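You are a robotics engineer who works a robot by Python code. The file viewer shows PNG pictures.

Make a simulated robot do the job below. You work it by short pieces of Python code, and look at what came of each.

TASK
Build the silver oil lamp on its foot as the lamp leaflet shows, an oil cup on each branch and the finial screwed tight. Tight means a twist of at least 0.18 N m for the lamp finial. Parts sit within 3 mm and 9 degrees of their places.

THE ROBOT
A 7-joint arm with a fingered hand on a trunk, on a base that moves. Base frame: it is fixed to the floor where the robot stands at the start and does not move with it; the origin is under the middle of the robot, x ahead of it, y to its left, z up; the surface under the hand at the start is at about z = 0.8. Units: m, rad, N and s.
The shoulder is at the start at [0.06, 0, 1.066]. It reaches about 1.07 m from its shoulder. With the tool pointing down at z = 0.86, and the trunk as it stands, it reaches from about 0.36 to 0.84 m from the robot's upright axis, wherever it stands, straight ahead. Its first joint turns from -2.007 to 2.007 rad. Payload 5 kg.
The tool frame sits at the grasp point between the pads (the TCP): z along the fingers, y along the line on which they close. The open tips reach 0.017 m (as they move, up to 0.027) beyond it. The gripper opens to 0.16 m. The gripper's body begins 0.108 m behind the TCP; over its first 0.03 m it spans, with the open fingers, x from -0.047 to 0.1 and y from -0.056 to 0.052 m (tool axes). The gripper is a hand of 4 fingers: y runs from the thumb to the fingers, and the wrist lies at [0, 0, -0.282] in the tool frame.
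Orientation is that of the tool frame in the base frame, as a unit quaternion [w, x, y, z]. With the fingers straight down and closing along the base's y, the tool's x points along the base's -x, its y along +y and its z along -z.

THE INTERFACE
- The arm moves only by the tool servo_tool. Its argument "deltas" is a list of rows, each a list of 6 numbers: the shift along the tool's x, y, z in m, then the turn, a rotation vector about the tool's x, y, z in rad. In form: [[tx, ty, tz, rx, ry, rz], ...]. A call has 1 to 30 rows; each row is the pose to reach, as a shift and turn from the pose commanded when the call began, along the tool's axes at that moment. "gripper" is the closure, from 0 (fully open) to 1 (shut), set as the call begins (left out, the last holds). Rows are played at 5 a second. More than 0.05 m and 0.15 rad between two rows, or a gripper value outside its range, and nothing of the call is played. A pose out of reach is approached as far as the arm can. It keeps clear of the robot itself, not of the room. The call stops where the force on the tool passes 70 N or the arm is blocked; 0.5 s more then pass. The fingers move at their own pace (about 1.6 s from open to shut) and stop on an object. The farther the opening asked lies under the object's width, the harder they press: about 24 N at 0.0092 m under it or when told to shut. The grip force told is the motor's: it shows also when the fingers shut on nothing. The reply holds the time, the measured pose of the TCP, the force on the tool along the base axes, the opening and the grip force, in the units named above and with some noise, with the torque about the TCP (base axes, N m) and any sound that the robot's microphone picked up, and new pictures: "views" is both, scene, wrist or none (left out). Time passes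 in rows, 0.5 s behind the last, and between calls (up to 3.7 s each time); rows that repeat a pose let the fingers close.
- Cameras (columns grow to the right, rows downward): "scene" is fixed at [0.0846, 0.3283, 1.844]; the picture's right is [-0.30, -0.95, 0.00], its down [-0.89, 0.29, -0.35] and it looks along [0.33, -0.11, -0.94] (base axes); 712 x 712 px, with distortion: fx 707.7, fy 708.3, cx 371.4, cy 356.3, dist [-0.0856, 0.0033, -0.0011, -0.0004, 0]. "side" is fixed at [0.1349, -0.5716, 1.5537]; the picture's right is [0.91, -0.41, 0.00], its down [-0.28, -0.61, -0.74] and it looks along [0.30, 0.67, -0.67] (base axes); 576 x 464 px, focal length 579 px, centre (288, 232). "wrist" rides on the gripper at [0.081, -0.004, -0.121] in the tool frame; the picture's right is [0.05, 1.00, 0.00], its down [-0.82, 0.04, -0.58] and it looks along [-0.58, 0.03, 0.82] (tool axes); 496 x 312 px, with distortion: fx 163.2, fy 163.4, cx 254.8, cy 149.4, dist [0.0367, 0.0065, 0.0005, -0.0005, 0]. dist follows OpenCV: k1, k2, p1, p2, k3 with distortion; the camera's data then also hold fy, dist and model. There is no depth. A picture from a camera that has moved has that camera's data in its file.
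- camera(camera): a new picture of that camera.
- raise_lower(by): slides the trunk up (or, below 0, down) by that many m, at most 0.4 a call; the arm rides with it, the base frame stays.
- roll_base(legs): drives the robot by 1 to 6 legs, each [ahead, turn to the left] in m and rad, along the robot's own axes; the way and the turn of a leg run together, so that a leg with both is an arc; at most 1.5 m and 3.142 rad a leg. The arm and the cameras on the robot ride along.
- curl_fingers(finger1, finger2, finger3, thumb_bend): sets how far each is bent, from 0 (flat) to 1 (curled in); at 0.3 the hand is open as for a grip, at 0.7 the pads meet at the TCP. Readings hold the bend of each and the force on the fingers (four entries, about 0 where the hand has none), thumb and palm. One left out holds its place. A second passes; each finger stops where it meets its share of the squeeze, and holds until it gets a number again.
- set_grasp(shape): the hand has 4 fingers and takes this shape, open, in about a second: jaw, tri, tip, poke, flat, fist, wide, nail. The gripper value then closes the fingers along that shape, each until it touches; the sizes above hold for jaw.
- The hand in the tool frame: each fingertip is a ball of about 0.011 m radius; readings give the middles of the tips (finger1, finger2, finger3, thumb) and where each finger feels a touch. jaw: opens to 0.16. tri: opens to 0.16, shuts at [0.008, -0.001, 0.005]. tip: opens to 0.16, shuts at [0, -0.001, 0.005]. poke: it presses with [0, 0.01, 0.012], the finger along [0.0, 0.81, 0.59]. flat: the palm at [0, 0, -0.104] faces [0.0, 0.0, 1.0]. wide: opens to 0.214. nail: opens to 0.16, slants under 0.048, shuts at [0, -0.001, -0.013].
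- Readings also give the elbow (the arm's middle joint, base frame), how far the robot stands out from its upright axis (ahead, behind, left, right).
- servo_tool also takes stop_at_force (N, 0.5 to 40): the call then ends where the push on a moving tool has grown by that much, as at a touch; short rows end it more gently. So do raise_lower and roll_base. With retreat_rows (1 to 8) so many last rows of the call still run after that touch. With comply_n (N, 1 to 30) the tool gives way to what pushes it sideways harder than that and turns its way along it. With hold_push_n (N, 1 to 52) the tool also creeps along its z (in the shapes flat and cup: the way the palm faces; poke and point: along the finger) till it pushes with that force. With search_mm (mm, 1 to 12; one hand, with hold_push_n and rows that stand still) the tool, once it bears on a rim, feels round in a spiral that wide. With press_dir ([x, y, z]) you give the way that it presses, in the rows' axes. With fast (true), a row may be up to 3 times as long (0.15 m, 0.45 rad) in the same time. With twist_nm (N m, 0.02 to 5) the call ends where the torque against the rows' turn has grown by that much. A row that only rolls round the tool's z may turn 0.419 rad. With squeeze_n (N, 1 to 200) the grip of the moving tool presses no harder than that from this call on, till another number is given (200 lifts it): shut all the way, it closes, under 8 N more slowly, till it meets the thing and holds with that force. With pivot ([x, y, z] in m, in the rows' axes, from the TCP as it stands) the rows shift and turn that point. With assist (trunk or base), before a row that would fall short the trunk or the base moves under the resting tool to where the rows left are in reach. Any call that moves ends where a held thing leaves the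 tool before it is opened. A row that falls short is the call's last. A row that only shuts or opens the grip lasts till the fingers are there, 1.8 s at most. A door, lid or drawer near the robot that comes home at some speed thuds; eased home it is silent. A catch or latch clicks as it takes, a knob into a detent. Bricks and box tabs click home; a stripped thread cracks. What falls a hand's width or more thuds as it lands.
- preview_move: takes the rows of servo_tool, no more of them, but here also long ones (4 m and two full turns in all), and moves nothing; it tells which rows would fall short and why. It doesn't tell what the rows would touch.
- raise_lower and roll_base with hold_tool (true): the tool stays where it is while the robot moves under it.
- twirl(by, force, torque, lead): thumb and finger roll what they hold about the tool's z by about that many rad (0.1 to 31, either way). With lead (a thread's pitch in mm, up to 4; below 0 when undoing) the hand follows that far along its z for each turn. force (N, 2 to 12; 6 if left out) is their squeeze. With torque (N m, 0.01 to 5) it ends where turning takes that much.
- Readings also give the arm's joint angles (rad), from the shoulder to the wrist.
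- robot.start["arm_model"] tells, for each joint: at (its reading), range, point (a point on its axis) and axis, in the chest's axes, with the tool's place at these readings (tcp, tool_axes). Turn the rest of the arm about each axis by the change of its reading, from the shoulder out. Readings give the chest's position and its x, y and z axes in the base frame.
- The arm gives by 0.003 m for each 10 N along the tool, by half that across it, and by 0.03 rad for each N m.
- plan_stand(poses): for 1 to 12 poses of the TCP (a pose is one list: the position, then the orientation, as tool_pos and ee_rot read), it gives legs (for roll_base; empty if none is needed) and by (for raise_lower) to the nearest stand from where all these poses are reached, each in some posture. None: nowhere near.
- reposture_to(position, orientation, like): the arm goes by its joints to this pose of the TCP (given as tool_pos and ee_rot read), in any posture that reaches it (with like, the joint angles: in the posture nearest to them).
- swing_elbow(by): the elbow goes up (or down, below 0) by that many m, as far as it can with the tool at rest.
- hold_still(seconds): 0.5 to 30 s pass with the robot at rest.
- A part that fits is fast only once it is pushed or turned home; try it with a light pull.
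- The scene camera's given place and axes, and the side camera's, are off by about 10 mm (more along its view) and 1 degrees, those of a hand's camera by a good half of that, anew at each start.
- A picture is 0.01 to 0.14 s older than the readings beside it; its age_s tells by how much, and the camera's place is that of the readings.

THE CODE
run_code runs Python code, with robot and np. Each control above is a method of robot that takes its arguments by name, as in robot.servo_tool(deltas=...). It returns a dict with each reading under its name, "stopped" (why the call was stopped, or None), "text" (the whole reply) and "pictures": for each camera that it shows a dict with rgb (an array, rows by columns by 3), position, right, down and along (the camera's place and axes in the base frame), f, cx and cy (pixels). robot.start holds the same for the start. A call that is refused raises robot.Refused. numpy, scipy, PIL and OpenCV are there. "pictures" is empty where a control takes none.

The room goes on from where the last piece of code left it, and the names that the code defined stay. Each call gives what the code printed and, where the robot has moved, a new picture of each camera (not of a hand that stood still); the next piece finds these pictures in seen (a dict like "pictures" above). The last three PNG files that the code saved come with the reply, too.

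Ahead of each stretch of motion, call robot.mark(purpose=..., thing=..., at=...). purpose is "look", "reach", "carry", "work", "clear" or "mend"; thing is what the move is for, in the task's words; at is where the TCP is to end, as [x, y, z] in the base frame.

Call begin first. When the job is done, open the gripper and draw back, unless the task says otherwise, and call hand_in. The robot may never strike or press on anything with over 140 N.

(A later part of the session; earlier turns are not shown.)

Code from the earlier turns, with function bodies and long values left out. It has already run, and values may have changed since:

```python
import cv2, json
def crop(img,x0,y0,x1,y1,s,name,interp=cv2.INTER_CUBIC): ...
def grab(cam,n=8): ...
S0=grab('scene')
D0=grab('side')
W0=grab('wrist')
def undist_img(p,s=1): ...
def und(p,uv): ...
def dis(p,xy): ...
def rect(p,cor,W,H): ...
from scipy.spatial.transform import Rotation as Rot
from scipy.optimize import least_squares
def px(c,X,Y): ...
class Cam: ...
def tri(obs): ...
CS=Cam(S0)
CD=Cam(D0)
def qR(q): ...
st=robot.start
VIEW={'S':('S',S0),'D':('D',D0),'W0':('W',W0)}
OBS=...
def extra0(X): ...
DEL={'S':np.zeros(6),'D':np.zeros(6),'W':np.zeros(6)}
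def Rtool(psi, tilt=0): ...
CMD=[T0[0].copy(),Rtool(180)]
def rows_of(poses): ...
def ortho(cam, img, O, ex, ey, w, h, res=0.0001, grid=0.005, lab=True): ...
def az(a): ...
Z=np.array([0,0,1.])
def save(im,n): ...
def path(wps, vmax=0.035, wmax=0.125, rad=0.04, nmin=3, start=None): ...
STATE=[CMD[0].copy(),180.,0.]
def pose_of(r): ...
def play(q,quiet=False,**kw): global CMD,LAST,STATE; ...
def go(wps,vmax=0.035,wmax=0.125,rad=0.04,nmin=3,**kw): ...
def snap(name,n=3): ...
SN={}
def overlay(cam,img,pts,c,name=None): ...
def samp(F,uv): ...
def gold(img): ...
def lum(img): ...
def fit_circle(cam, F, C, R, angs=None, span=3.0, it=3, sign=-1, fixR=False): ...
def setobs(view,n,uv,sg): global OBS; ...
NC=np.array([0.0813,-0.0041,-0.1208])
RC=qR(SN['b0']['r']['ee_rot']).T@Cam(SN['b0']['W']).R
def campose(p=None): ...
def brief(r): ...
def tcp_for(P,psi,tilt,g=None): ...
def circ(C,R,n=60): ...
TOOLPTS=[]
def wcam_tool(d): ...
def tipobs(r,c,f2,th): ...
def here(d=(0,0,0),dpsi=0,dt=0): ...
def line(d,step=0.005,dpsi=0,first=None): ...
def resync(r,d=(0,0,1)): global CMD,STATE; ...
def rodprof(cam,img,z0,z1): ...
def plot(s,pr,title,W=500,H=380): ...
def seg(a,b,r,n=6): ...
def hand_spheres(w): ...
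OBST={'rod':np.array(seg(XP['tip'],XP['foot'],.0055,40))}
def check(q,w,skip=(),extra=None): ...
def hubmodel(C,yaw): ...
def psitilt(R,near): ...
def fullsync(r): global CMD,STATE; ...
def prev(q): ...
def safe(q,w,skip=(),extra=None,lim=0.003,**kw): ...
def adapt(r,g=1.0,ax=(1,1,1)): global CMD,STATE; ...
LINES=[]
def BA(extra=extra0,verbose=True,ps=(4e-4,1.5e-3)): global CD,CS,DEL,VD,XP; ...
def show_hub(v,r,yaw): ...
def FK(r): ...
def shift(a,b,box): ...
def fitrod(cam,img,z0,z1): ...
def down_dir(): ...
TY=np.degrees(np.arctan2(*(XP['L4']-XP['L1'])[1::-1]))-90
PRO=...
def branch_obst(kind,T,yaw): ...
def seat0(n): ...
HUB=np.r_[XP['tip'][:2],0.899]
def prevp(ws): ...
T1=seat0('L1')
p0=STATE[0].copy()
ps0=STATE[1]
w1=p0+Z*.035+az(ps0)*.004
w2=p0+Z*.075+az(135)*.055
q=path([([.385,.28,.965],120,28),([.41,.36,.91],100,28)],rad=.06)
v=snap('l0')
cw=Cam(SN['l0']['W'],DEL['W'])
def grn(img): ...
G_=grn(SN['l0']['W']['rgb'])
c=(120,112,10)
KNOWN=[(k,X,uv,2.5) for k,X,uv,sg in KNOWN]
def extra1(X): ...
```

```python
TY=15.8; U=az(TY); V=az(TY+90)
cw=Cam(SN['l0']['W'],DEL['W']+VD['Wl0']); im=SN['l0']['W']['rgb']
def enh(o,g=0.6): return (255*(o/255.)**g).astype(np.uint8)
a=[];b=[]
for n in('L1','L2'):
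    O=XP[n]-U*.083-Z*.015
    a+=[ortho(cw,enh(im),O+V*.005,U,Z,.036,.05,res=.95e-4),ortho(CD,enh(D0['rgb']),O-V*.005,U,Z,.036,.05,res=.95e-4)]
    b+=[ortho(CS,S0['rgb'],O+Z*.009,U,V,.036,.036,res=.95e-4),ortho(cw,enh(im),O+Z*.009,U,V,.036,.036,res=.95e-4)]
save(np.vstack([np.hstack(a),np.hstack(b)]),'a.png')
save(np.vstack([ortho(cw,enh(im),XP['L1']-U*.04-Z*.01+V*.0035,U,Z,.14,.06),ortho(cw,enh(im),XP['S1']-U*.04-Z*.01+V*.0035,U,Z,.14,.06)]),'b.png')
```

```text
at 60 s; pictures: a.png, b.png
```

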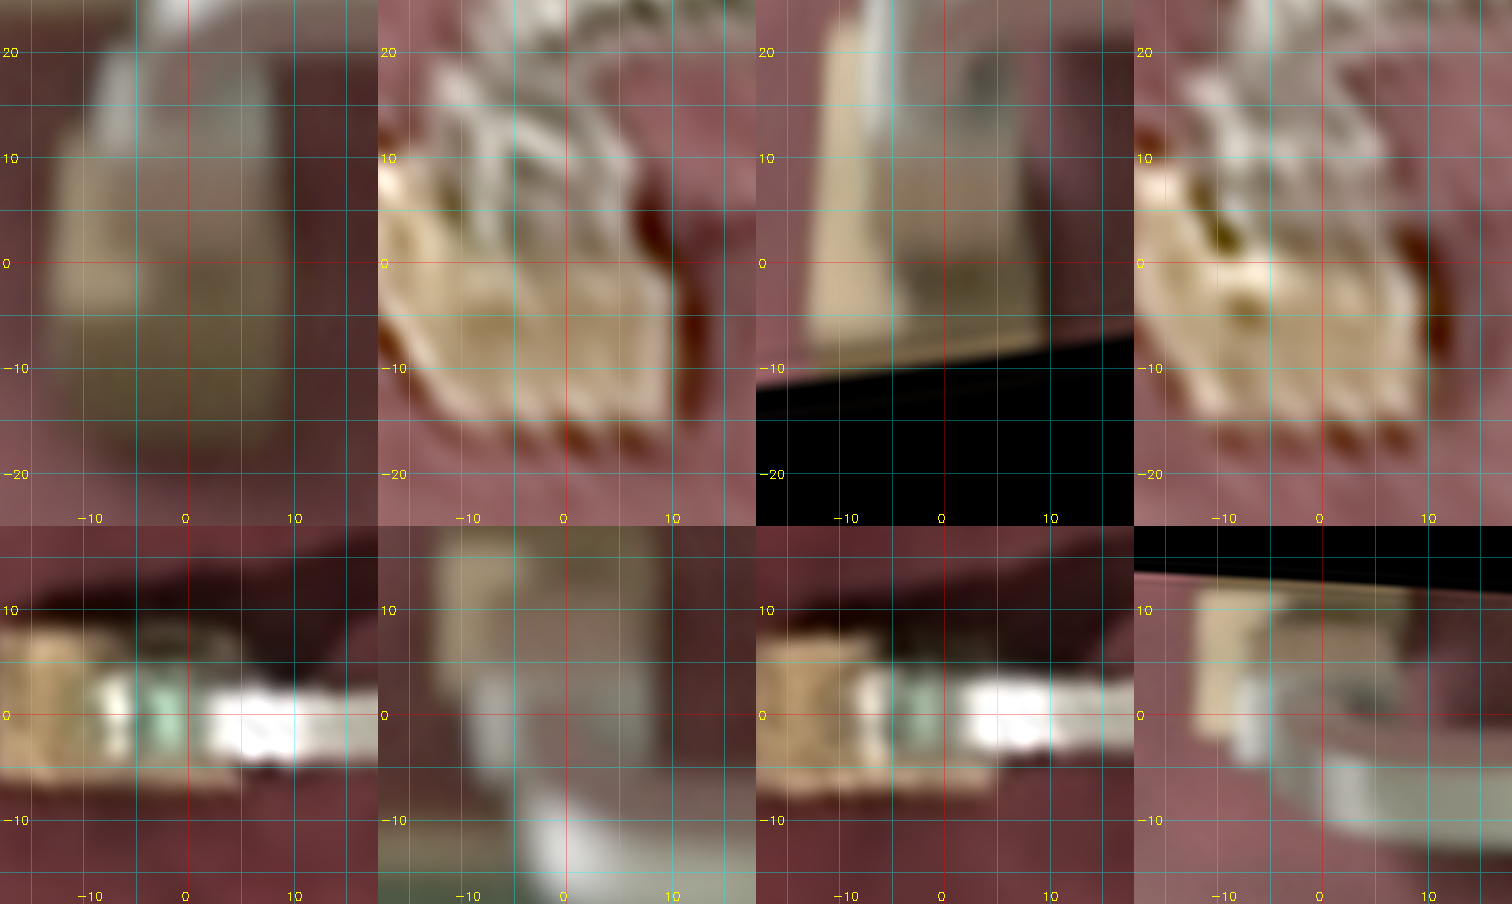

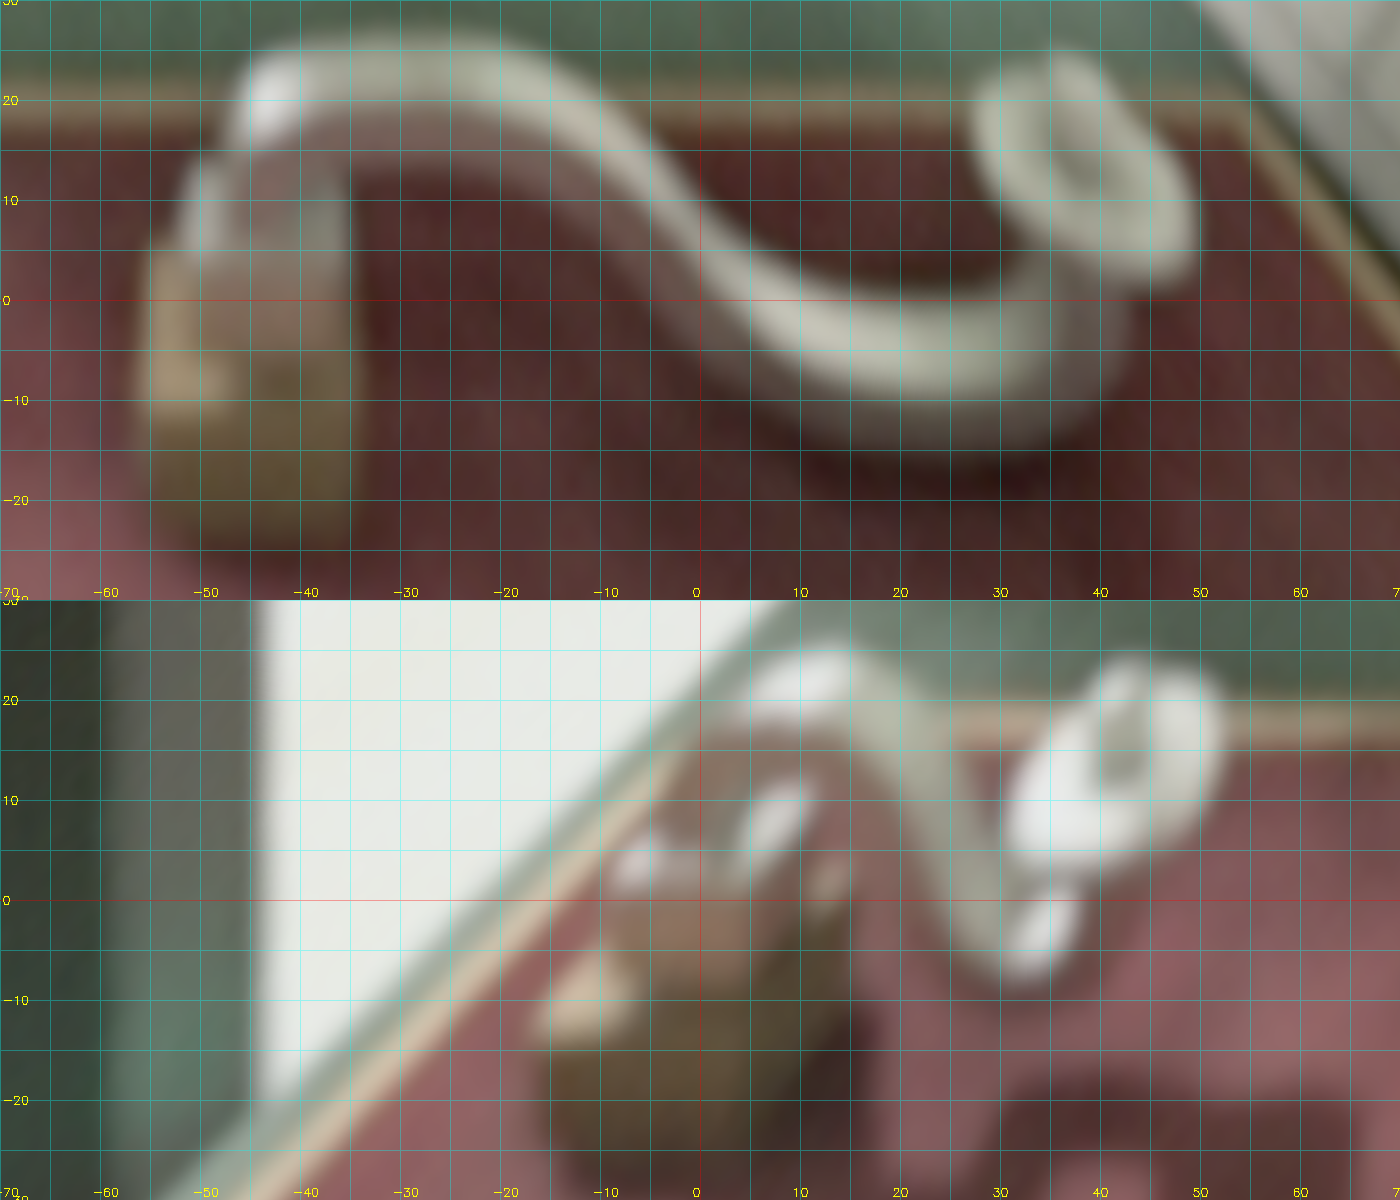

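```python
def blk(n): # pinch point on the shoulder block of a branch in its holder
    return XP[n]-U*.0833-Z*.007 if n[0]=='L' else XP[n]-U*.0413-Z*.009
def seat0(n): return blk(n)-Z*.0085
PRO['L'][:,0]*=83/81
for k in 'LS':
    for i in range(1,5): n=k+str(i); OBST[n]=branch_obst(k,seat0(n),TY)
HUB=XP['HUB'].copy(); HY=8.5
OBST['rod']=np.array(seg(XP['tip'],XP['foot'],.0055,40))
OBST['hub']=np.array([np.r_[HUB+az(HY+90*k)*rr-Z*.008,.0085] for k in range(4) for rr in(.008,.015,.022)])
gbr=np.array([0,-0.0015,0.005])
hov=tcp_for(blk('L1')+Z*.03,TY,26,gbr)
q=path([(hov+Z*.03,50,26),(hov,TY,26)],rad=.03)
r=safe(q,.03,gripper=0.81); v=snap('l1')
def branch_model(kind,B,yaw,pitch=0):
    # B: pinch point; pitch: sag in degrees
    u=az(yaw); w=az(yaw+90); t=np.radians(pitch); u,z=u*np.cos(t)-Z*np.sin(t),Z*np.cos(t)+u*np.sin(t)
    pan={'L':(.0827,.011),'S':(.0409,.011)}[kind]
    box=lambda a,b,h: B+np.array([u*a*sx+w*b*sy+z*h for sx,sy in[(1,1),(1,-1),(-1,-1),(-1,1),(1,1)]])
    a=np.linspace(0,2*np.pi,40); C=B+u*pan[0]+z*pan[1]
    return {'top':box(.007,.0045,.0025),'ten':box(.006,.003,-.02),'pan':C+.0093*(np.cos(a)[:,None]*u+np.sin(a)[:,None]*w),'p':C}
overlay(Cam(v['W'],DEL['W']),v['W']['rgb'],branch_model('L',blk('L1'),TY,2.7),(180,0,330,160,7),'a.png');
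```

```text
15 rows; every row is in reach {'L1': (0.0156, [0.0, -0.028, 0.005], [0.423, 0.354, 0.869]), 'L2': (0.0228, [0.0, -0.042, -0.017], [0.423, 0.354, 0.869])}
t 63.1 pos [0.426  0.3541 0.8675] err mm [ 3.0627  0.2355 -1.7619] rot [-0.0009 -0.0041 -0.0057] F [0.3, -0.6, -0.4] M [0.03, -0.01, -0.01] w 0.03 gf 0.0 stop None
   tips [-0.0005, 0.0245, 0.0063] [0.0002, -0.0281, 0.0041] ff [0.1, 0.0, 0.0, 0.0, 0.1, 0.0] q [-0.33, 0.782, 0.511, 1.511, -0.613, 1.583, 1.677]
    ["joints allow a turn about the tool's z of: [2.967, -4.887]"]
   cam-derived err mm [ 2.7153  1.611  -1.7473] rot [ 0.0031 -0.0053 -0.0076]
at 63 s; pictures: scene, wrist, side, a.png
```

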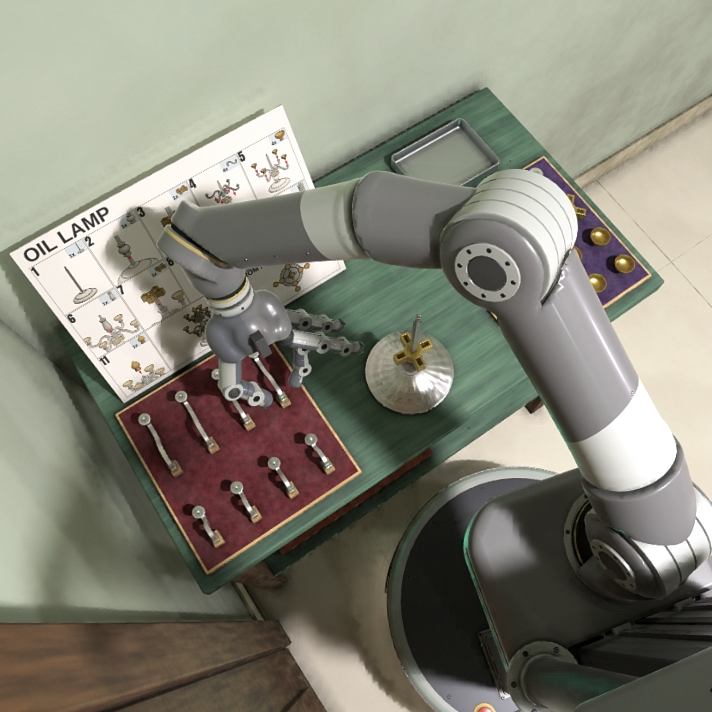

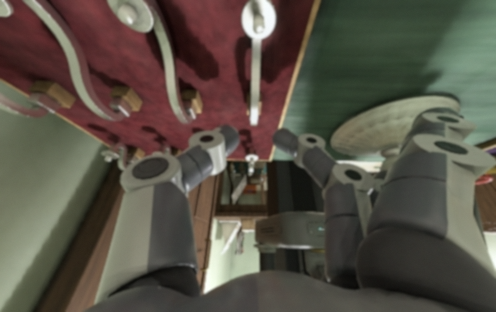

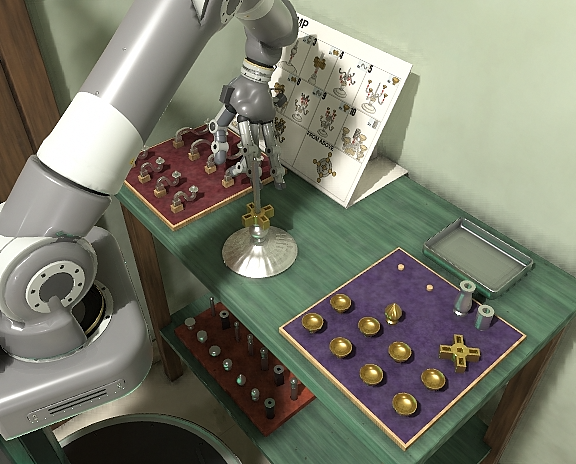

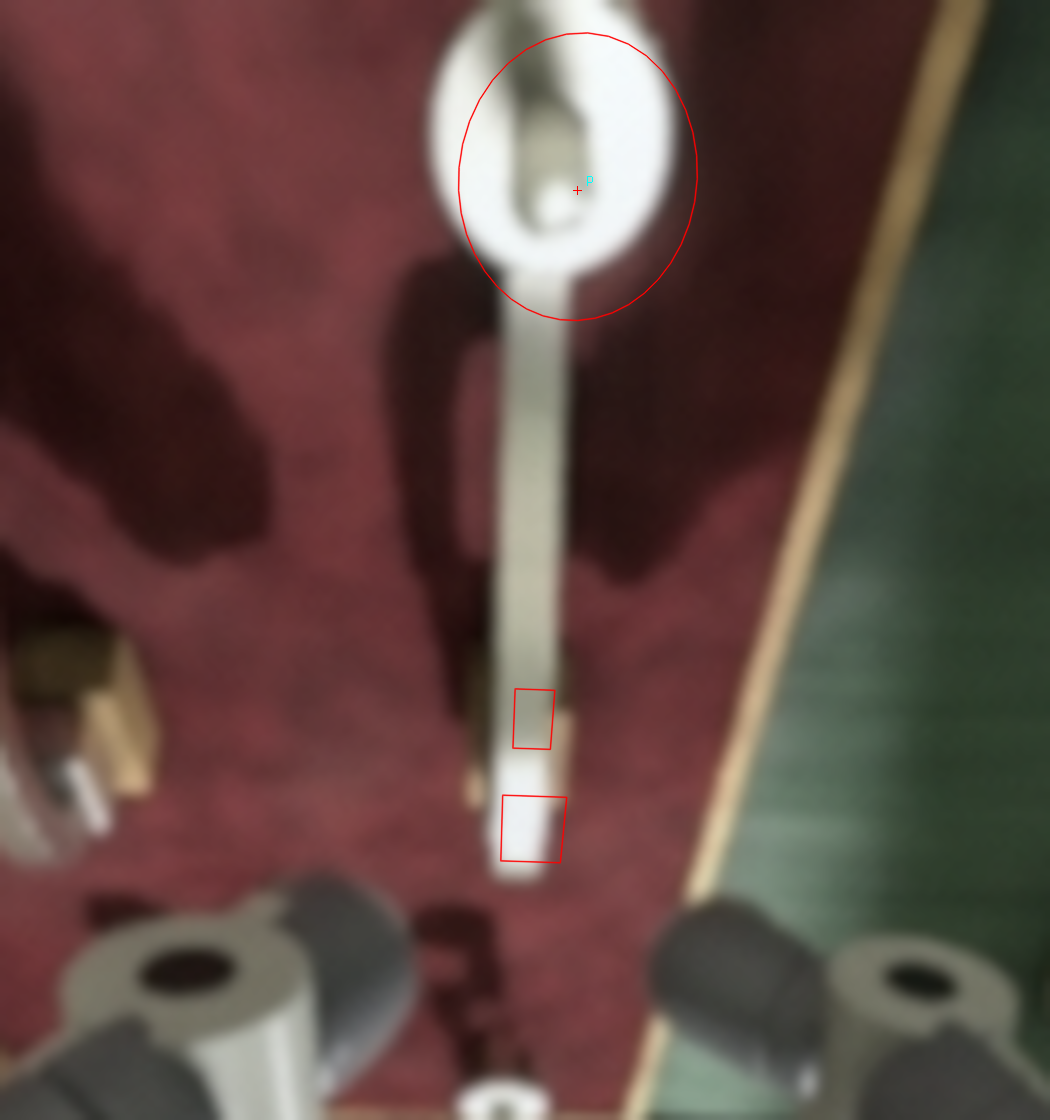

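```python
w2_=grab('wrist',2); print(w2_['position'],v['W']['position'],seen['wrist']['position'],w2_['age_s'],v['W']['age_s'])
print(shift(v['W']['rgb'],w2_['rgb'],(150,0,330,120)), shift(v['W']['rgb'],seen['wrist']['rgb'],(150,0,330,120)))
cw=Cam(w2_,DEL['W'])
M={n:circ(XP[n],.0093) for n in['L1','L2','L3','S1','S2','S3']}; M['m']=np.linspace(XP['rm1'],XP['rm4'],30)[3:]; M['ft']=circ(XP['foot']-Z*.028,.066)
overlay(cw,w2_['rgb'],M,(0,0,496,200,3),'a.png')
p,R=r['cp']; M={str(i):p+R@np.array(t) for i,t in enumerate(r['fingertips'])}; M['cam']=p+R@NC
overlay(CS,v['S']['rgb'],M,(190,270,370,430,7),'b.png');
```

```text
[0.5457 0.3926 0.9412] [0.5457 0.3926 0.9412] [0.5457 0.3926 0.9412] 0.027 0.027
(array([-0.0006,  0.0051]), 1.0) (array([-0.0009,  0.0029]), 1.0)
at 63 s; pictures: a.png, b.png
```

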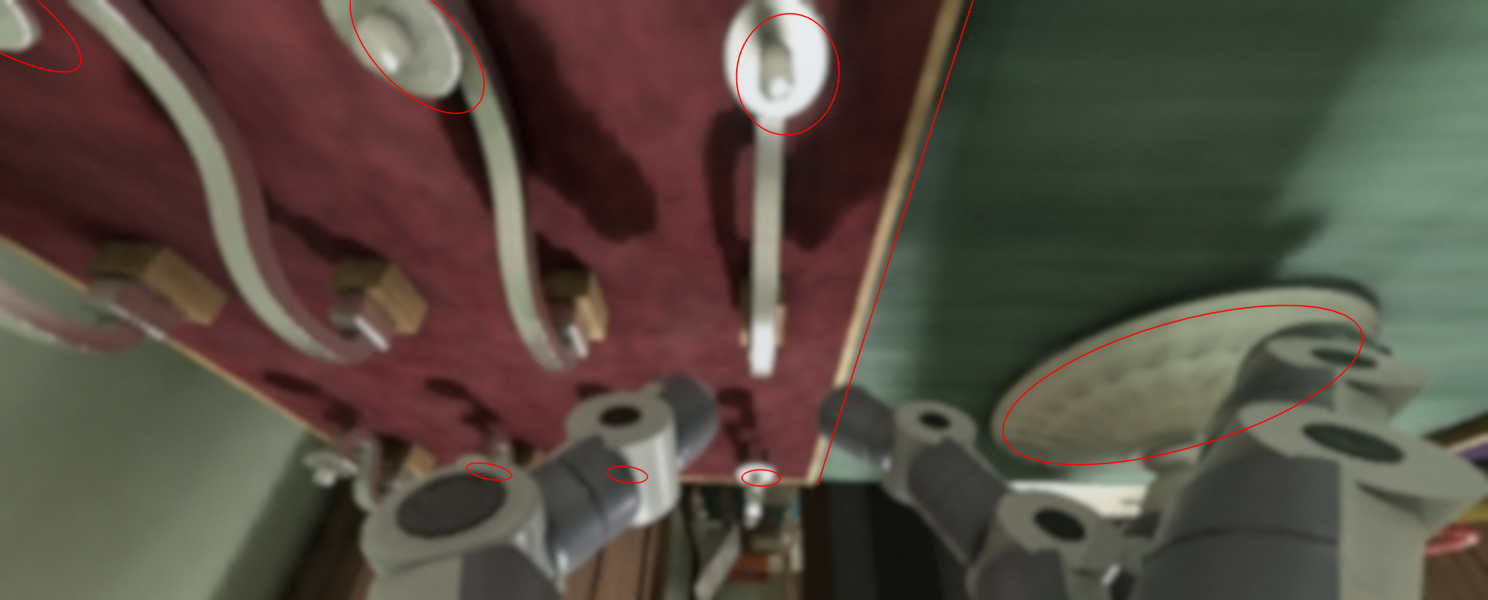

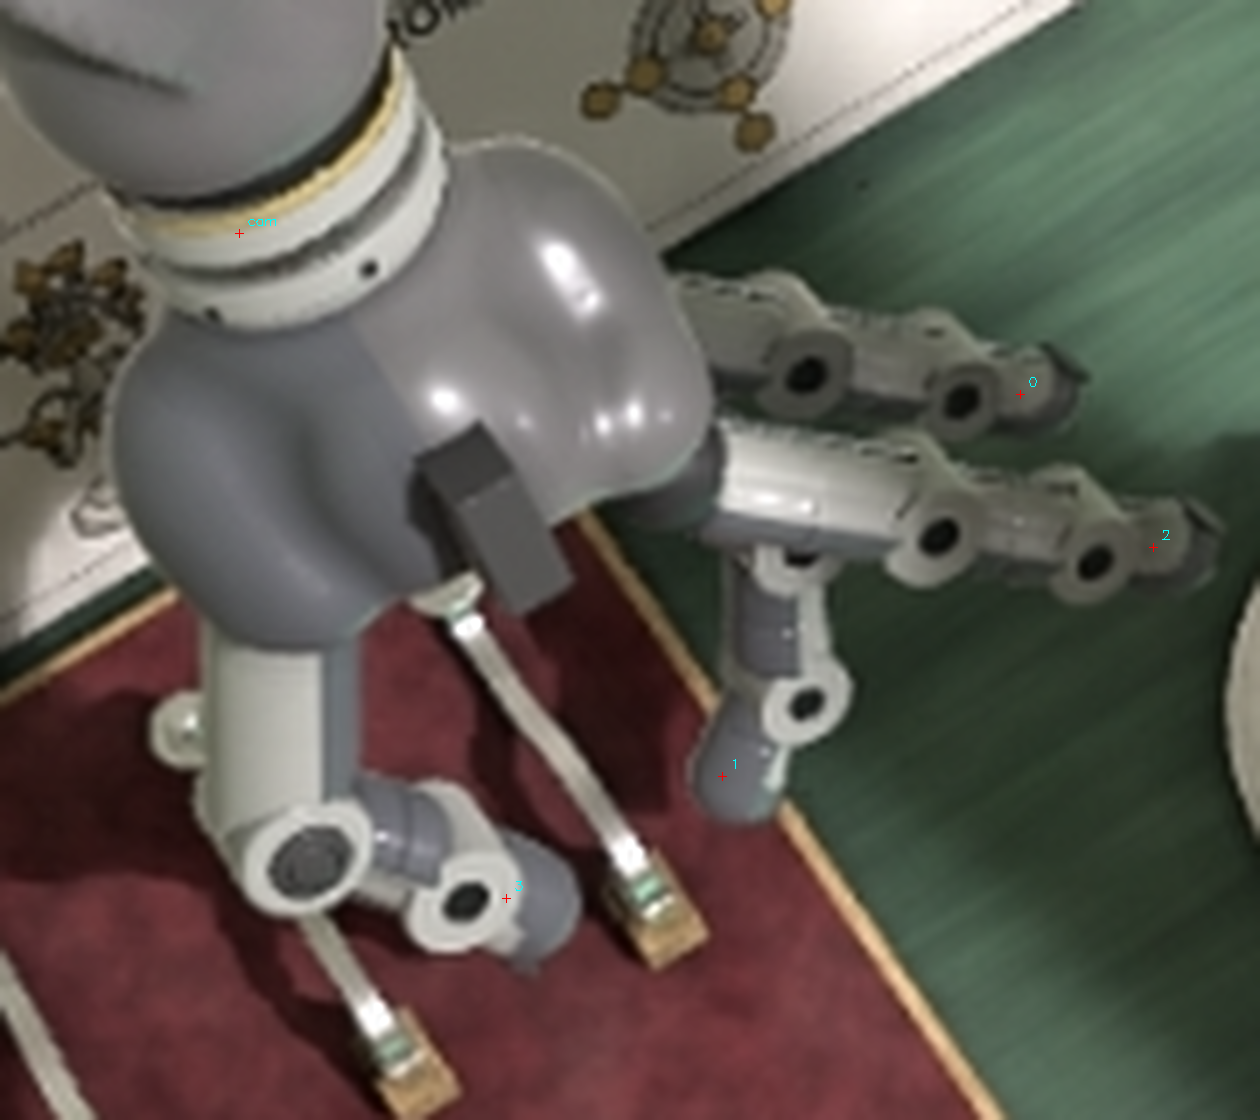

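```python
X,e=tri([(CS,px((320,60,7),805,234)),(CD,px((310,0,7),417,73))]); p,R=campose(W0); t=(X-p)@R; print(t,e,np.hypot(*t[:2]),np.degrees(np.arctan2(t[1],t[0])))
for cam,uv in[(CS,px((320,60,7),612,221)),(CD,px((310,0,7),562,101))]:
    t2=(cam.onz(uv,X[2])-p)@R; print(t2,np.hypot(*t2[:2]),np.degrees(np.arctan2(t2[1],t2[0])))
print(list(SN))
```

```text
[ 0.0291 -0.005  -0.1875] [-0.0162 -0.2375 -0.2285  0.1814] 0.029505805184867506 -9.769273734022324
[ 0.0176  0.023  -0.1876] 0.028999046617717007 52.52046421914853
[ 0.0104 -0.0285 -0.1875] 0.030379885169015713 -69.91784560183842
['b0', 'b1', 'b2', 'b3', 'b4', 'b5', 'b6', 'b7', 'h0', 'h1', 'h2', 'h3', 'h4', 'h5', 'h6', 'h7', 'h8', 'h9', 'h10', 'h11', 'h12', 'h13', 'h14', 'l0', 'l1']
at 63 s; pictures: none, as the robot has not moved
```

```python
from scipy.ndimage import gaussian_filter
SCR=np.array([.0296,-.1875,np.radians(-9.5)])
def screw(k,s=None): s=SCR if s is None else s; a=s[2]+k*np.pi/3; return np.array([s[0]*np.cos(a),s[0]*np.sin(a),s[1]])
def find_screws(v,tiles=None,name=''):
    p,R=campose(v['W']); out=[]
    for cn,cam in(('S',CS),('D',CD)):
        Lm=lum(v[cn]['rgb'])
        for k in range(6):
            t=screw(k); X=p+R@t; n=R@np.r_[t[:2],0]/SCR[0]; d=cam.t-X; d/=np.linalg.norm(d)
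            if n@d<0.3: continue
            uv=cam.proj(X)
            if uv.min()<8 or uv[0]>Lm.shape[1]-9 or uv[1]>Lm.shape[0]-9: continue
            x0,y0=np.round(uv).astype(int)-7; P_=Lm[y0:y0+15,x0:x0+15]
            up=cv2.resize(P_,None,fx=8,fy=8,interpolation=cv2.INTER_CUBIC)
            cl=cv2.morphologyEx(up.astype(np.float32),cv2.MORPH_CLOSE,cv2.getStructuringElement(cv2.MORPH_ELLIPSE,(37,37)))
            g=gaussian_filter(up,5); Hxx=gaussian_filter(up,7,order=(0,2)); Hyy=gaussian_filter(up,7,order=(2,0)); Hxy=gaussian_filter(up,7,order=(1,1))
            lam=(Hxx+Hyy)/2-np.sqrt(((Hxx-Hyy)/2)**2+Hxy**2); lam[:28]=0;lam[-28:]=0;lam[:,:28]=0;lam[:,-28:]=0
            j,i=np.unravel_index(lam.argmax(),lam.shape); sc=lam.max()*49/(np.percentile(P_,85)+20)
            o=np.array([x0+(i+.5)/8-.5,y0+(j+.5)/8-.5]); ok=sc>0.05
            if ok: out.append((cn,k,o,o-uv))
            if tiles is not None:
                T=cv2.resize(v[cn]['rgb'][y0:y0+15,x0:x0+15],None,fx=8,fy=8,interpolation=cv2.INTER_CUBIC)
                cv2.circle(T,(int(i),int(j)),14,(255,0,0) if ok else(0,0,255),1); cv2.putText(T,'%s %s%d'%(name,cn,k),(1,11),0,.4,(255,255,0),1); cv2.putText(T,'%.2f'%sc,(1,116),0,.4,(255,255,0),1); tiles.append(T)
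    return out
SN['0']={'S':S0,'D':D0,'W':W0,'r':st}
tiles=[]; SD={}
for k,v_ in SN.items(): SD[k]=find_screws(v_,tiles,k)
while len(tiles)%13: tiles.append(tiles[0]*0)
save(np.vstack([np.hstack(tiles[i:i+13]) for i in range(0,len(tiles),13)]),'a.png')
for k in SD: print(k,[(a,b,np.round(d,1).tolist()) for a,b,c_,d in SD[k]])
```

```text
b0 [('D', 4, [-0.3, 1.8]), ('D', 5, [-0.7, 1.5])]
b1 [('D', 4, [0.3, 1.6]), ('D', 5, [-0.2, 0.9])]
b2 [('D', 4, [0.1, 1.1]), ('D', 5, [-0.3, 1.0])]
b3 [('D', 4, [-0.0, 0.6]), ('D', 5, [-0.5, 0.7])]
b4 [('D', 4, [-0.9, 0.4]), ('D', 5, [-1.1, 0.5])]
b5 [('D', 3, [-0.0, -3.6]), ('D', 4, [-0.2, 1.2]), ('D', 5, [-0.6, 0.7])]
b6 [('D', 3, [1.4, 1.3]), ('D', 4, [-0.1, 1.8]), ('D', 5, [-0.1, 1.0])]
b7 [('D', 4, [-0.9, 1.6]), ('D', 5, [-1.6, 0.9])]
h0 [('D', 4, [-0.2, 1.0]), ('D', 5, [-0.3, 1.3])]
h1 [('S', 2, [0.3, -1.9]), ('D', 5, [-0.4, 0.8])]
h2 [('S', 2, [0.5, -0.8]), ('D', 5, [-0.2, 2.1])]
h3 [('S', 2, [-0.1, -0.5]), ('D', 5, [-0.8, 1.3])]
h4 [('S', 2, [0.2, -0.8]), ('D', 5, [-0.1, 1.6])]
h5 [('D', 3, [0.6, 0.4]), ('D', 4, [-0.6, 0.7]), ('D', 5, [-0.7, 1.7])]
h6 [('D', 3, [-0.2, 0.4]), ('D', 4, [-0.4, 1.7]), ('D', 5, [-1.1, 1.1])]
h7 [('D', 3, [-0.3, 0.1]), ('D', 4, [-1.3, 0.6]), ('D', 5, [-1.2, 0.9])]
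h8 [('D', 3, [-0.2, 0.0]), ('D', 4, [-1.2, 0.8]), ('D', 5, [-1.3, 0.3])]
h9 [('D', 3, [-0.4, 0.1]), ('D', 4, [-1.3, 0.9]), ('D', 5, [-1.3, 0.5])]
h10 [('D', 3, [-0.2, 0.1]), ('D', 4, [-1.1, 1.0]), ('D', 5, [-1.4, 0.5])]
h11 [('D', 3, [-0.1, -0.3]), ('D', 4, [-1.0, -0.2]), ('D', 5, [-0.9, 0.3])]
h12 [('D', 3, [0.2, 0.5]), ('D', 4, [-0.9, 0.5]), ('D', 5, [-1.2, 0.0])]
h13 [('D', 3, [0.2, 0.6]), ('D', 4, [-0.7, 1.0]), ('D', 5, [-0.5, 0.4])]
h14 [('D', 3, [0.5, 1.2]), ('D', 4, [-0.5, 1.4]), ('D', 5, [-0.5, 1.1])]
l0 [('S', 4, [1.3, 2.0]), ('D', 3, [-0.5, 2.0]), ('D', 4, [-0.7, 1.9])]
l1 [('S', 3, [1.2, 2.2]), ('S', 4, [0.5, 1.7]), ('D', 2, [-1.5, 1.3]), ('D', 3, [-1.9, 1.2])]
0 [('S', 0, [0.1, -0.3]), ('S', 1, [-0.3, -1.0]), ('D', 0, [0.1, -0.1]), ('D', 5, [0.4, 0.4])]
at 63 s; pictures: a.png
```

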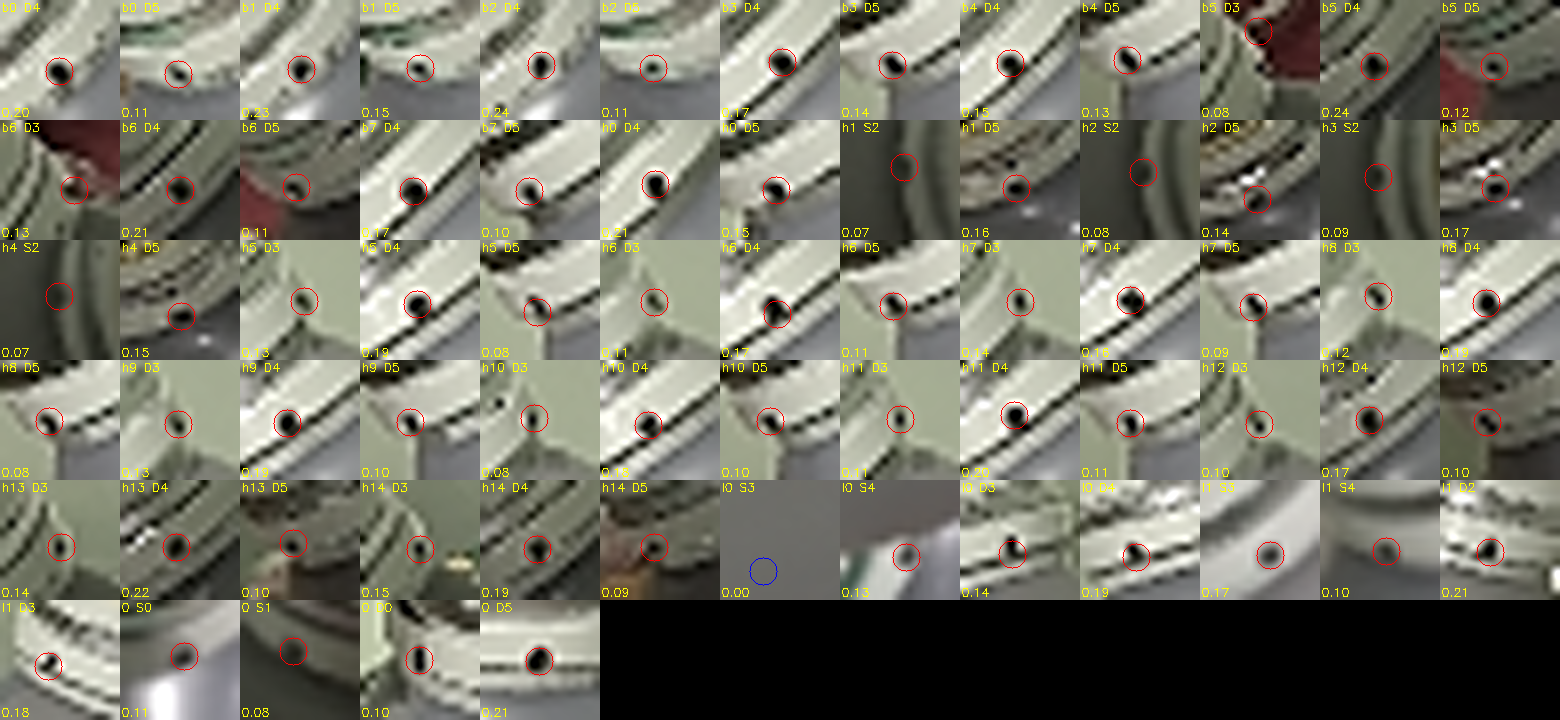

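```python
from scipy.sparse import lil_matrix
HOBS=[] # (snap, cam, kind, data, uv, sigma)
bad={('b5','D',3),('b6','D',3),('h1','S',2),('h2','S',2),('h3','S',2),('h4','S',2),('l0','S',4),('0','S',1)}
for k in SD:
    for cn,i,o,d in SD[k]:
        if (k,cn,i) not in bad: HOBS.append((k,cn,'scr',i,o,.3))
tp=SN['l1']['r']['fingertips']
HOBS+=[('l1','S','pt',np.r_[0,tp[1][1:]],px((190,270,7),737,778),.7),('l1','S','pt',np.r_[0,tp[3][1:]],px((190,270,7),527,898),.7)]
tipobs(SN['l1']['r'],(180,0,7),(730,975),(328,965))
VIEW['Wl1']=('W',SN['l1']['W']); G_=grn(SN['l1']['W']['rgb']); cw=Cam(SN['l1']['W'],DEL['W'])
for n,ang in[('L1',None),('L2',None)]:
    C,uv2,b,rms=fit_circle(cw,G_,XP[n]+U*.003+V*.0025,0.0093,span=3); print(n,(C-XP[n])[:2]*1e3,b,rms); setobs('Wl1',n,uv2,.4)
setobs('Wl1','S1',px((0,0,3),757,474),.7); setobs('Wl1','rm4',px((0,0,3),815,485),.8)
def prior_pose(k):
    v=SN[k]; p,R=campose(v['W']); p2,R2=pose_of(v['r'])
    return p,R,p2,R2
def wcam(p,R,d):
    q=dict(W0); q['position']=p+R@NC; q['right'],q['down'],q['along']=(R@RC).T
    return Cam(q,d)
TD={}
def BA2(verbose=(),sp=(1e-3,2.5e-3)):
    global DEL,CS,CD,SCR,TD
    names=sorted({o[1] for o in OBS}); sn=sorted({h[0] for h in HOBS}|{k[1:] for k in VIEW if k[0]=='W'})
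    PP={k:prior_pose(k) for k in sn}
    x0=np.r_[DEL['S'],DEL['D'],DEL['W'],SCR,np.ravel([TD.get(k,np.zeros(6)) for k in sn]),np.ravel([XP[n] for n in names])]
    o1=21; o0=o1+6*len(sn); idx={n:i for i,n in enumerate(names)}
    byv={k:[o for o in OBS if o[0]==k] for k in VIEW}
    byv={k:(ol,[idx[o[1]] for o in ol],np.array([o[2] for o in ol]),np.array([o[3] for o in ol])[:,None]) for k,ol in byv.items() if ol}
    TX=np.array([t[0] for t in TOOLPTS]); TU=np.array([t[1] for t in TOOLPTS]); TS=np.array([t[2] for t in TOOLPTS])[:,None]
    cache={}
    def memo(key,f):
        if key not in cache: cache[key]=f()
        return cache[key]
    def res(x,full=False):
        D={'S':x[:6],'D':x[6:12],'W':x[12:18]}; s=x[18:21]; Xs=x[o0:].reshape(-1,3); X=dict(zip(names,Xs)); td=dict(zip(sn,x[o1:o0].reshape(-1,6)))
        T={k:memo((k,td[k].tobytes()),lambda:(PP[k][0]+td[k][:3],Rot.from_rotvec(td[k][3:]).as_matrix()@PP[k][1])) for k in sn}
        cams={k:(memo((k,D[t].tobytes()),lambda:Cam(p,D[t])) if t!='W' else memo((k,D['W'].tobytes(),td[k[1:]].tobytes()),lambda:wcam(*T[k[1:]],D['W']))) for k,(t,p) in VIEW.items()}
        r=[]; info=[]
        for k,(ol,ii,uv,sg) in byv.items():
            e=cams[k].proj(Xs[ii])-uv; r+=list((e/sg).ravel())
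            if full: info+=[(k,o[1],ee) for o,ee in zip(ol,e)]
        for cn in 'SD':
            H=[h for h in HOBS if h[1]==cn]
            e=cams[cn].proj(np.array([T[h[0]][0]+T[h[0]][1]@(screw(h[3],s) if h[2]=='scr' else h[3]) for h in H]))-np.array([h[4] for h in H])
            r+=list((e/np.array([h[5] for h in H])[:,None]).ravel())
            if full: info+=[(cn,h[0]+h[2],ee) for h,ee in zip(H,e)]
        for k,z,uv,sg in LINES:
            a,b=cams[k].proj(np.array([np.r_[X['tip'][:2],z-.003],np.r_[X['tip'][:2],z+.003]])); t=(b-a)/np.linalg.norm(b-a)
            e=t[0]*(uv-a)[1]-t[1]*(uv-a)[0]; r.append(e/sg); info.append((k,'line',np.array([e])))
        e=memo(('wt',D['W'].tobytes()),lambda:wcam_tool(D['W'])).proj(TX)-TU; r+=list((e/TS/1.3).ravel()); info+=[('tool','tip',ee) for ee in e]
        r+=extra1(X)
        sg=np.array([.008,.008,.014,.012,.012,.012])
        r+=list(D['S']/sg)+list(D['D']/sg)+list(D['W']/(sg*.55))
        for k in sn: r+=list((td[k][:3]-.4*(PP[k][2]-PP[k][0]))/sp[0])+list(td[k][3:]/sp[1])
        return (info,X,D,td,s) if full else np.array(r)
    r=least_squares(res,x0,loss='soft_l1',f_scale=2,x_scale='jac',max_nfev=12)
    info,X_,DEL,TD,SCR=res(r.x,True); XP.update(X_)
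    sd=np.sqrt(np.diag(np.linalg.inv(r.jac.T@r.jac)))
    CS=Cam(S0,DEL['S']); CD=Cam(D0,DEL['D'])
    print('cost',r.cost,len(r.fun)-len(r.x),DEL,sd[12:18],SCR)
    for k,n,e in info:
        if np.abs(e).max()>0.9: print('  res',k,n,e)
    for n in verbose: print(n,XP[n],sd[o0+3*idx[n]:o0+3*idx[n]+3])
    return PP
import time; t0=time.time()
PP=BA2(['ball','tip','HUB','hubB','pm1','rm1','L1','L2','L4','S1','S4','c4']); print(time.time()-t0)
for k in SN: print(k,'true-cam',np.round(TD[k]*1e3,1),'true-tool',np.round((TD[k][:3]+PP[k][0]-PP[k][2])*1e3,1))
```

```text
L1 [1.8658 2.7884] -0.36608912547572553 0.10358695448827156
L2 [1.7263 3.4726] 0.2723474943304234 0.15196721267508045
cost 96.73666596455824 336 {'S': array([ 0.0025, -0.0006, -0.0255,  0.0013,  0.0079,  0.0103]), 'D': array([ 0.0054, -0.0014, -0.0093, -0.0016, -0.0006,  0.0101]), 'W': array([-0.0025,  0.0024, -0.0021, -0.0141,  0.0041,  0.0112])} [0.0004 0.0004 0.0006 0.0019 0.002  0.0018] [ 0.0303 -0.1871 -0.1278]
  res D h0_fp [0.7132 1.7662]
  res D h0_fd [1.0303 0.5342]
  res Wb1 peg [ 1.0319 -0.0458]
  res S l1pt [-0.7541  1.0156]
  res tool tip [-1.5831 -0.949 ]
  res tool tip [-1.7913  0.5341]
  res tool tip [ 0.7034 -1.5181]
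  res tool tip [1.3306 0.769 ]
  res tool tip [-1.7151 -0.9597]
ball [ 0.5239 -0.0122  0.8592] [0.0006 0.0005 0.0007]
tip [0.4068 0.151  1.0254] [0.0004 0.0004 0.0009]
HUB [0.4067 0.1509 0.899 ] [0.0005 0.0005 0.0007]
hubB [ 0.5911 -0.2037  0.8301] [0.0008 0.0007 0.0007]
pm1 [0.6416 0.0432 0.812 ] [0.0009 0.0007 0.0009]
rm1 [0.5542 0.3526 0.8121] [0.0009 0.0009 0.0009]
L1 [0.5005 0.3776 0.8418] [0.0006 0.0007 0.0007]
L2 [0.4834 0.4392 0.8417] [0.0007 0.0007 0.0007]
L4 [0.4484 0.5624 0.8418] [0.0009 0.001  0.0008]
S1 [0.3396 0.3318 0.8435] [0.0006 0.0007 0.0007]
S4 [0.2872 0.5169 0.8437] [0.0009 0.001  0.0008]
c4 [ 0.47   -0.0455  0.8343] [0.0006 0.0005 0.0006]
6.901878595352173
b0 true-cam [-0.1 -0.1 -0.7  1.2 -1.1  0.6] true-tool [-1.1 -1.2  0.2]
b1 true-cam [ 0.6 -0.1 -0.4 -0.  -0.9  2. ] true-tool [-0.2 -1.7 -0.1]
b2 true-cam [ 0.3 -0.2 -0.1  0.3 -0.1  0.3] true-tool [-0.4 -1.  -1.3]
b3 true-cam [ 0.2  0.3  0.2 -0.2  0.8 -0.2] true-tool [ 0.1 -0.5  1.2]
b4 true-cam [-0.5  0.8  0.6 -0.5 -0.  -0.2] true-tool [-0.7 -1.3  0.5]
b5 true-cam [-0.2 -0.2 -0.   0.3  0.1 -0.2] true-tool [-0.6 -1.3  0.1]
b6 true-cam [ 0.2 -0.2 -0.7  0.9  0.  -0. ] true-tool [-0.4 -1.4 -0.5]
b7 true-cam [-0.9  0.5 -0.3  0.1  0.1 -0.2] true-tool [-0.2 -0.5  0.3]
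h0 true-cam [ 0.   0.5 -0.4  0.8  1.2 -0.6] true-tool [ 0.6 -1.1  0.8]
h1 true-cam [-0.2  0.   0.2 -0.4  0.7  0. ] true-tool [ 0.5 -0.7 -0.2]
h2 true-cam [-0.  -0.5 -1.   1.  -0.2  0.6] true-tool [ 0.4 -1.6 -0.1]
h3 true-cam [-0.2  0.1 -0.2  0.1 -0.6 -0.1] true-tool [-1.2 -0.3 -0.5]
h4 true-cam [ 0.2 -0.4 -0.4  0.7  0.2  0.5] true-tool [ 0.6 -1.1 -0.3]
h5 true-cam [ 0.3  0.5 -0.2 -0.2 -0.8  0.2] true-tool [-2.  -1.5 -0.7]
h6 true-cam [-0.3  0.2 -0.3  0.2 -0.9  0.4] true-tool [-0.8 -0.5 -0.5]
h7 true-cam [-0.6  0.9  0.3 -0.2 -0.6  0.1] true-tool [ 0.2 -1.5 -0.5]
h8 true-cam [-0.6  0.7  0.5 -0.  -0.3 -0.2] true-tool [-0.6 -0.3 -0.7]
h9 true-cam [-0.7  0.6  0.4 -0.1 -0.6 -0.1] true-tool [-0.6 -0.4 -0.9]
h10 true-cam [-0.6  0.7  0.3  0.2 -0.4 -0.1] true-tool [-0.5 -0.8 -0.4]
h11 true-cam [-0.1  1.3  0.7 -0.5 -0.  -0.1] true-tool [-0.5 -1.2 -0.1]
h12 true-cam [-0.3  1.2  0.2 -0.   0.4 -0.5] true-tool [-0.5 -1.9 -0.3]
h13 true-cam [-0.1  0.5 -0.1  0.   0.2 -0.3] true-tool [ 0.  -0.9  0.1]
h14 true-cam [ 0.   0.5 -1.1  0.2  0.  -0.1] true-tool [-0.4 -1.8  0.3]
l0 true-cam [-0.1 -0.5 -1.   0.2 -1.9  1.4] true-tool [-0.8 -2.  -0.3]
l1 true-cam [-2.  -2.5 -0.5 -6.   0.1  0.2] true-tool [-2.4 -1.1 -0.5]
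0 true-cam [ 0.8 -0.5  0.6  1.   1.7 -0.9] true-tool [-0.5 -0.7 -0.5]
at 63 s; pictures: none, as the robot has not moved
```

```python
def track(name,pts=(),lines=(),show=True,sp=(1.5e-3,3e-3)):
    # best hand pose of one snap from screws and from known points in the wrist picture
    v=SN[name]; p,R,p2,R2=prior_pose(name); sc=find_screws(v); cams={'S':CS,'D':CD}
    def f(x):
        P_=p+x[:3]; Q=Rot.from_rotvec(x[3:]).as_matrix()@R; r=list((x[:3]-.4*(p2-p))/sp[0])+list(x[3:]/sp[1])
        for cn,k,o,d in sc: r+=list((cams[cn].proj(P_+Q@screw(k))-o)/.35)
        if len(pts):
            cw=wcam(P_,Q,DEL['W'])
            for X,uv,sg in pts: r+=list((cw.proj(X)-uv)/sg)
        return np.array(r)
    o=least_squares(f,np.zeros(6),loss='soft_l1',f_scale=1.5,x_scale=1e-3); x=o.x
    v['T']=(p+x[:3],Rot.from_rotvec(x[3:]).as_matrix()@R); v['cw']=wcam(*v['T'],DEL['W'])
    if show: print(name,'true-cam',np.round(x*1e3,1),'true-cmd',np.round((v['T'][0]-CMD[0])*1e3,1),np.round(Rot.from_matrix(v['T'][1]@CMD[1].T).as_rotvec()*1e3,1),[(a,b) for a,b,_,_ in sc],'res',np.round(o.fun[6:],1))
    return v['T']
def pan_pts(name,ns,guess=np.zeros(3)):
    v=SN[name]; cw=Cam(v['W'],DEL['W']); G_=grn(v['W']['rgb']); out=[]
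    for n in ns:
        C,uv,b,rms=fit_circle(cw,G_,XP[n]+guess,0.0093,span=4); print(n,np.round((C-XP[n])[:2]*1e3,1),round(b,2),round(rms,2))
        if rms<.35 and abs(b)<1: out.append((XP[n],uv,.5))
    return out
tg=tcp_for(blk('L1')+Z*.002,TY,26,gbr)+[-.0005,.0009,0]
r=safe(path([(tg,TY,26)],vmax=.012),.03,lim=0.002,stop_at_force=5); v=snap('l2')
p,R=track('l2',pan_pts('l2',['L1','L2'],U*.002+V*.002))
e=blk('L1')-(p+R@gbr); print('block - grip (u,v,z) mm',np.array([e@U,e@V,e[2]])*1e3)
M=branch_model('L',blk('L1'),TY,2.7); M['g']=p+R@gbr
overlay(v['cw'],v['W']['rgb'],M,(180,0,330,170,7),'a.png')
overlay(CS,v['S']['rgb'],{**M,'f':p+R@np.array(r['fingertips'][1]),'t':p+R@np.array(r['fingertips'][3])},(230,345,330,435,11),'b.png');
```

```text
5 rows; every row is in reach {'L1': (0.0095, [0.0, 0.026, 0.005], [0.422, 0.355, 0.841]), 'L2': (0.0039, [0.0, -0.046, -0.025], [0.422, 0.355, 0.841])}
t 64.9 pos [0.4237 0.3565 0.8411] err mm [ 1.3008  1.549  -0.1783] rot [-0.0005 -0.004  -0.0038] F [0.4, 0.2, 0.1] M [-0.01, 0.0, -0.01] w 0.03 gf 0.0 stop None
   tips [-0.0005, 0.0245, 0.0063] [0.0002, -0.0281, 0.0041] ff [0.0, 0.0, 0.0, 0.0, 0.0, 0.0] q [-0.323, 0.826, 0.525, 1.522, -0.62, 1.524, 1.714]
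    ["joints allow a turn about the tool's z of: [3.142, -4.887]"]
   cam-derived err mm [ 0.2704  0.0436 -1.4982] rot [ 0.0037 -0.0037 -0.004 ]
L1 [0.8 1. ] -0.56 0.35
L2 [0.4 1.3] 0.13 0.36
l2 true-cam [-1.   0.3  0.2  0.3 -0.8 -0.2] true-cmd [-0.7  0.3 -1.3] [ 4.1 -4.4 -4.2] [('S', 3), ('S', 4), ('D', 2), ('D', 3)] res [-0.1 -0.1 -0.   0.2 -0.2 -0.3  0.6  0.1]
block - grip (u,v,z) mm [ 0.8009 -1.5052 -0.7362]
at 65 s; pictures: scene, wrist, side, a.png, b.png
```

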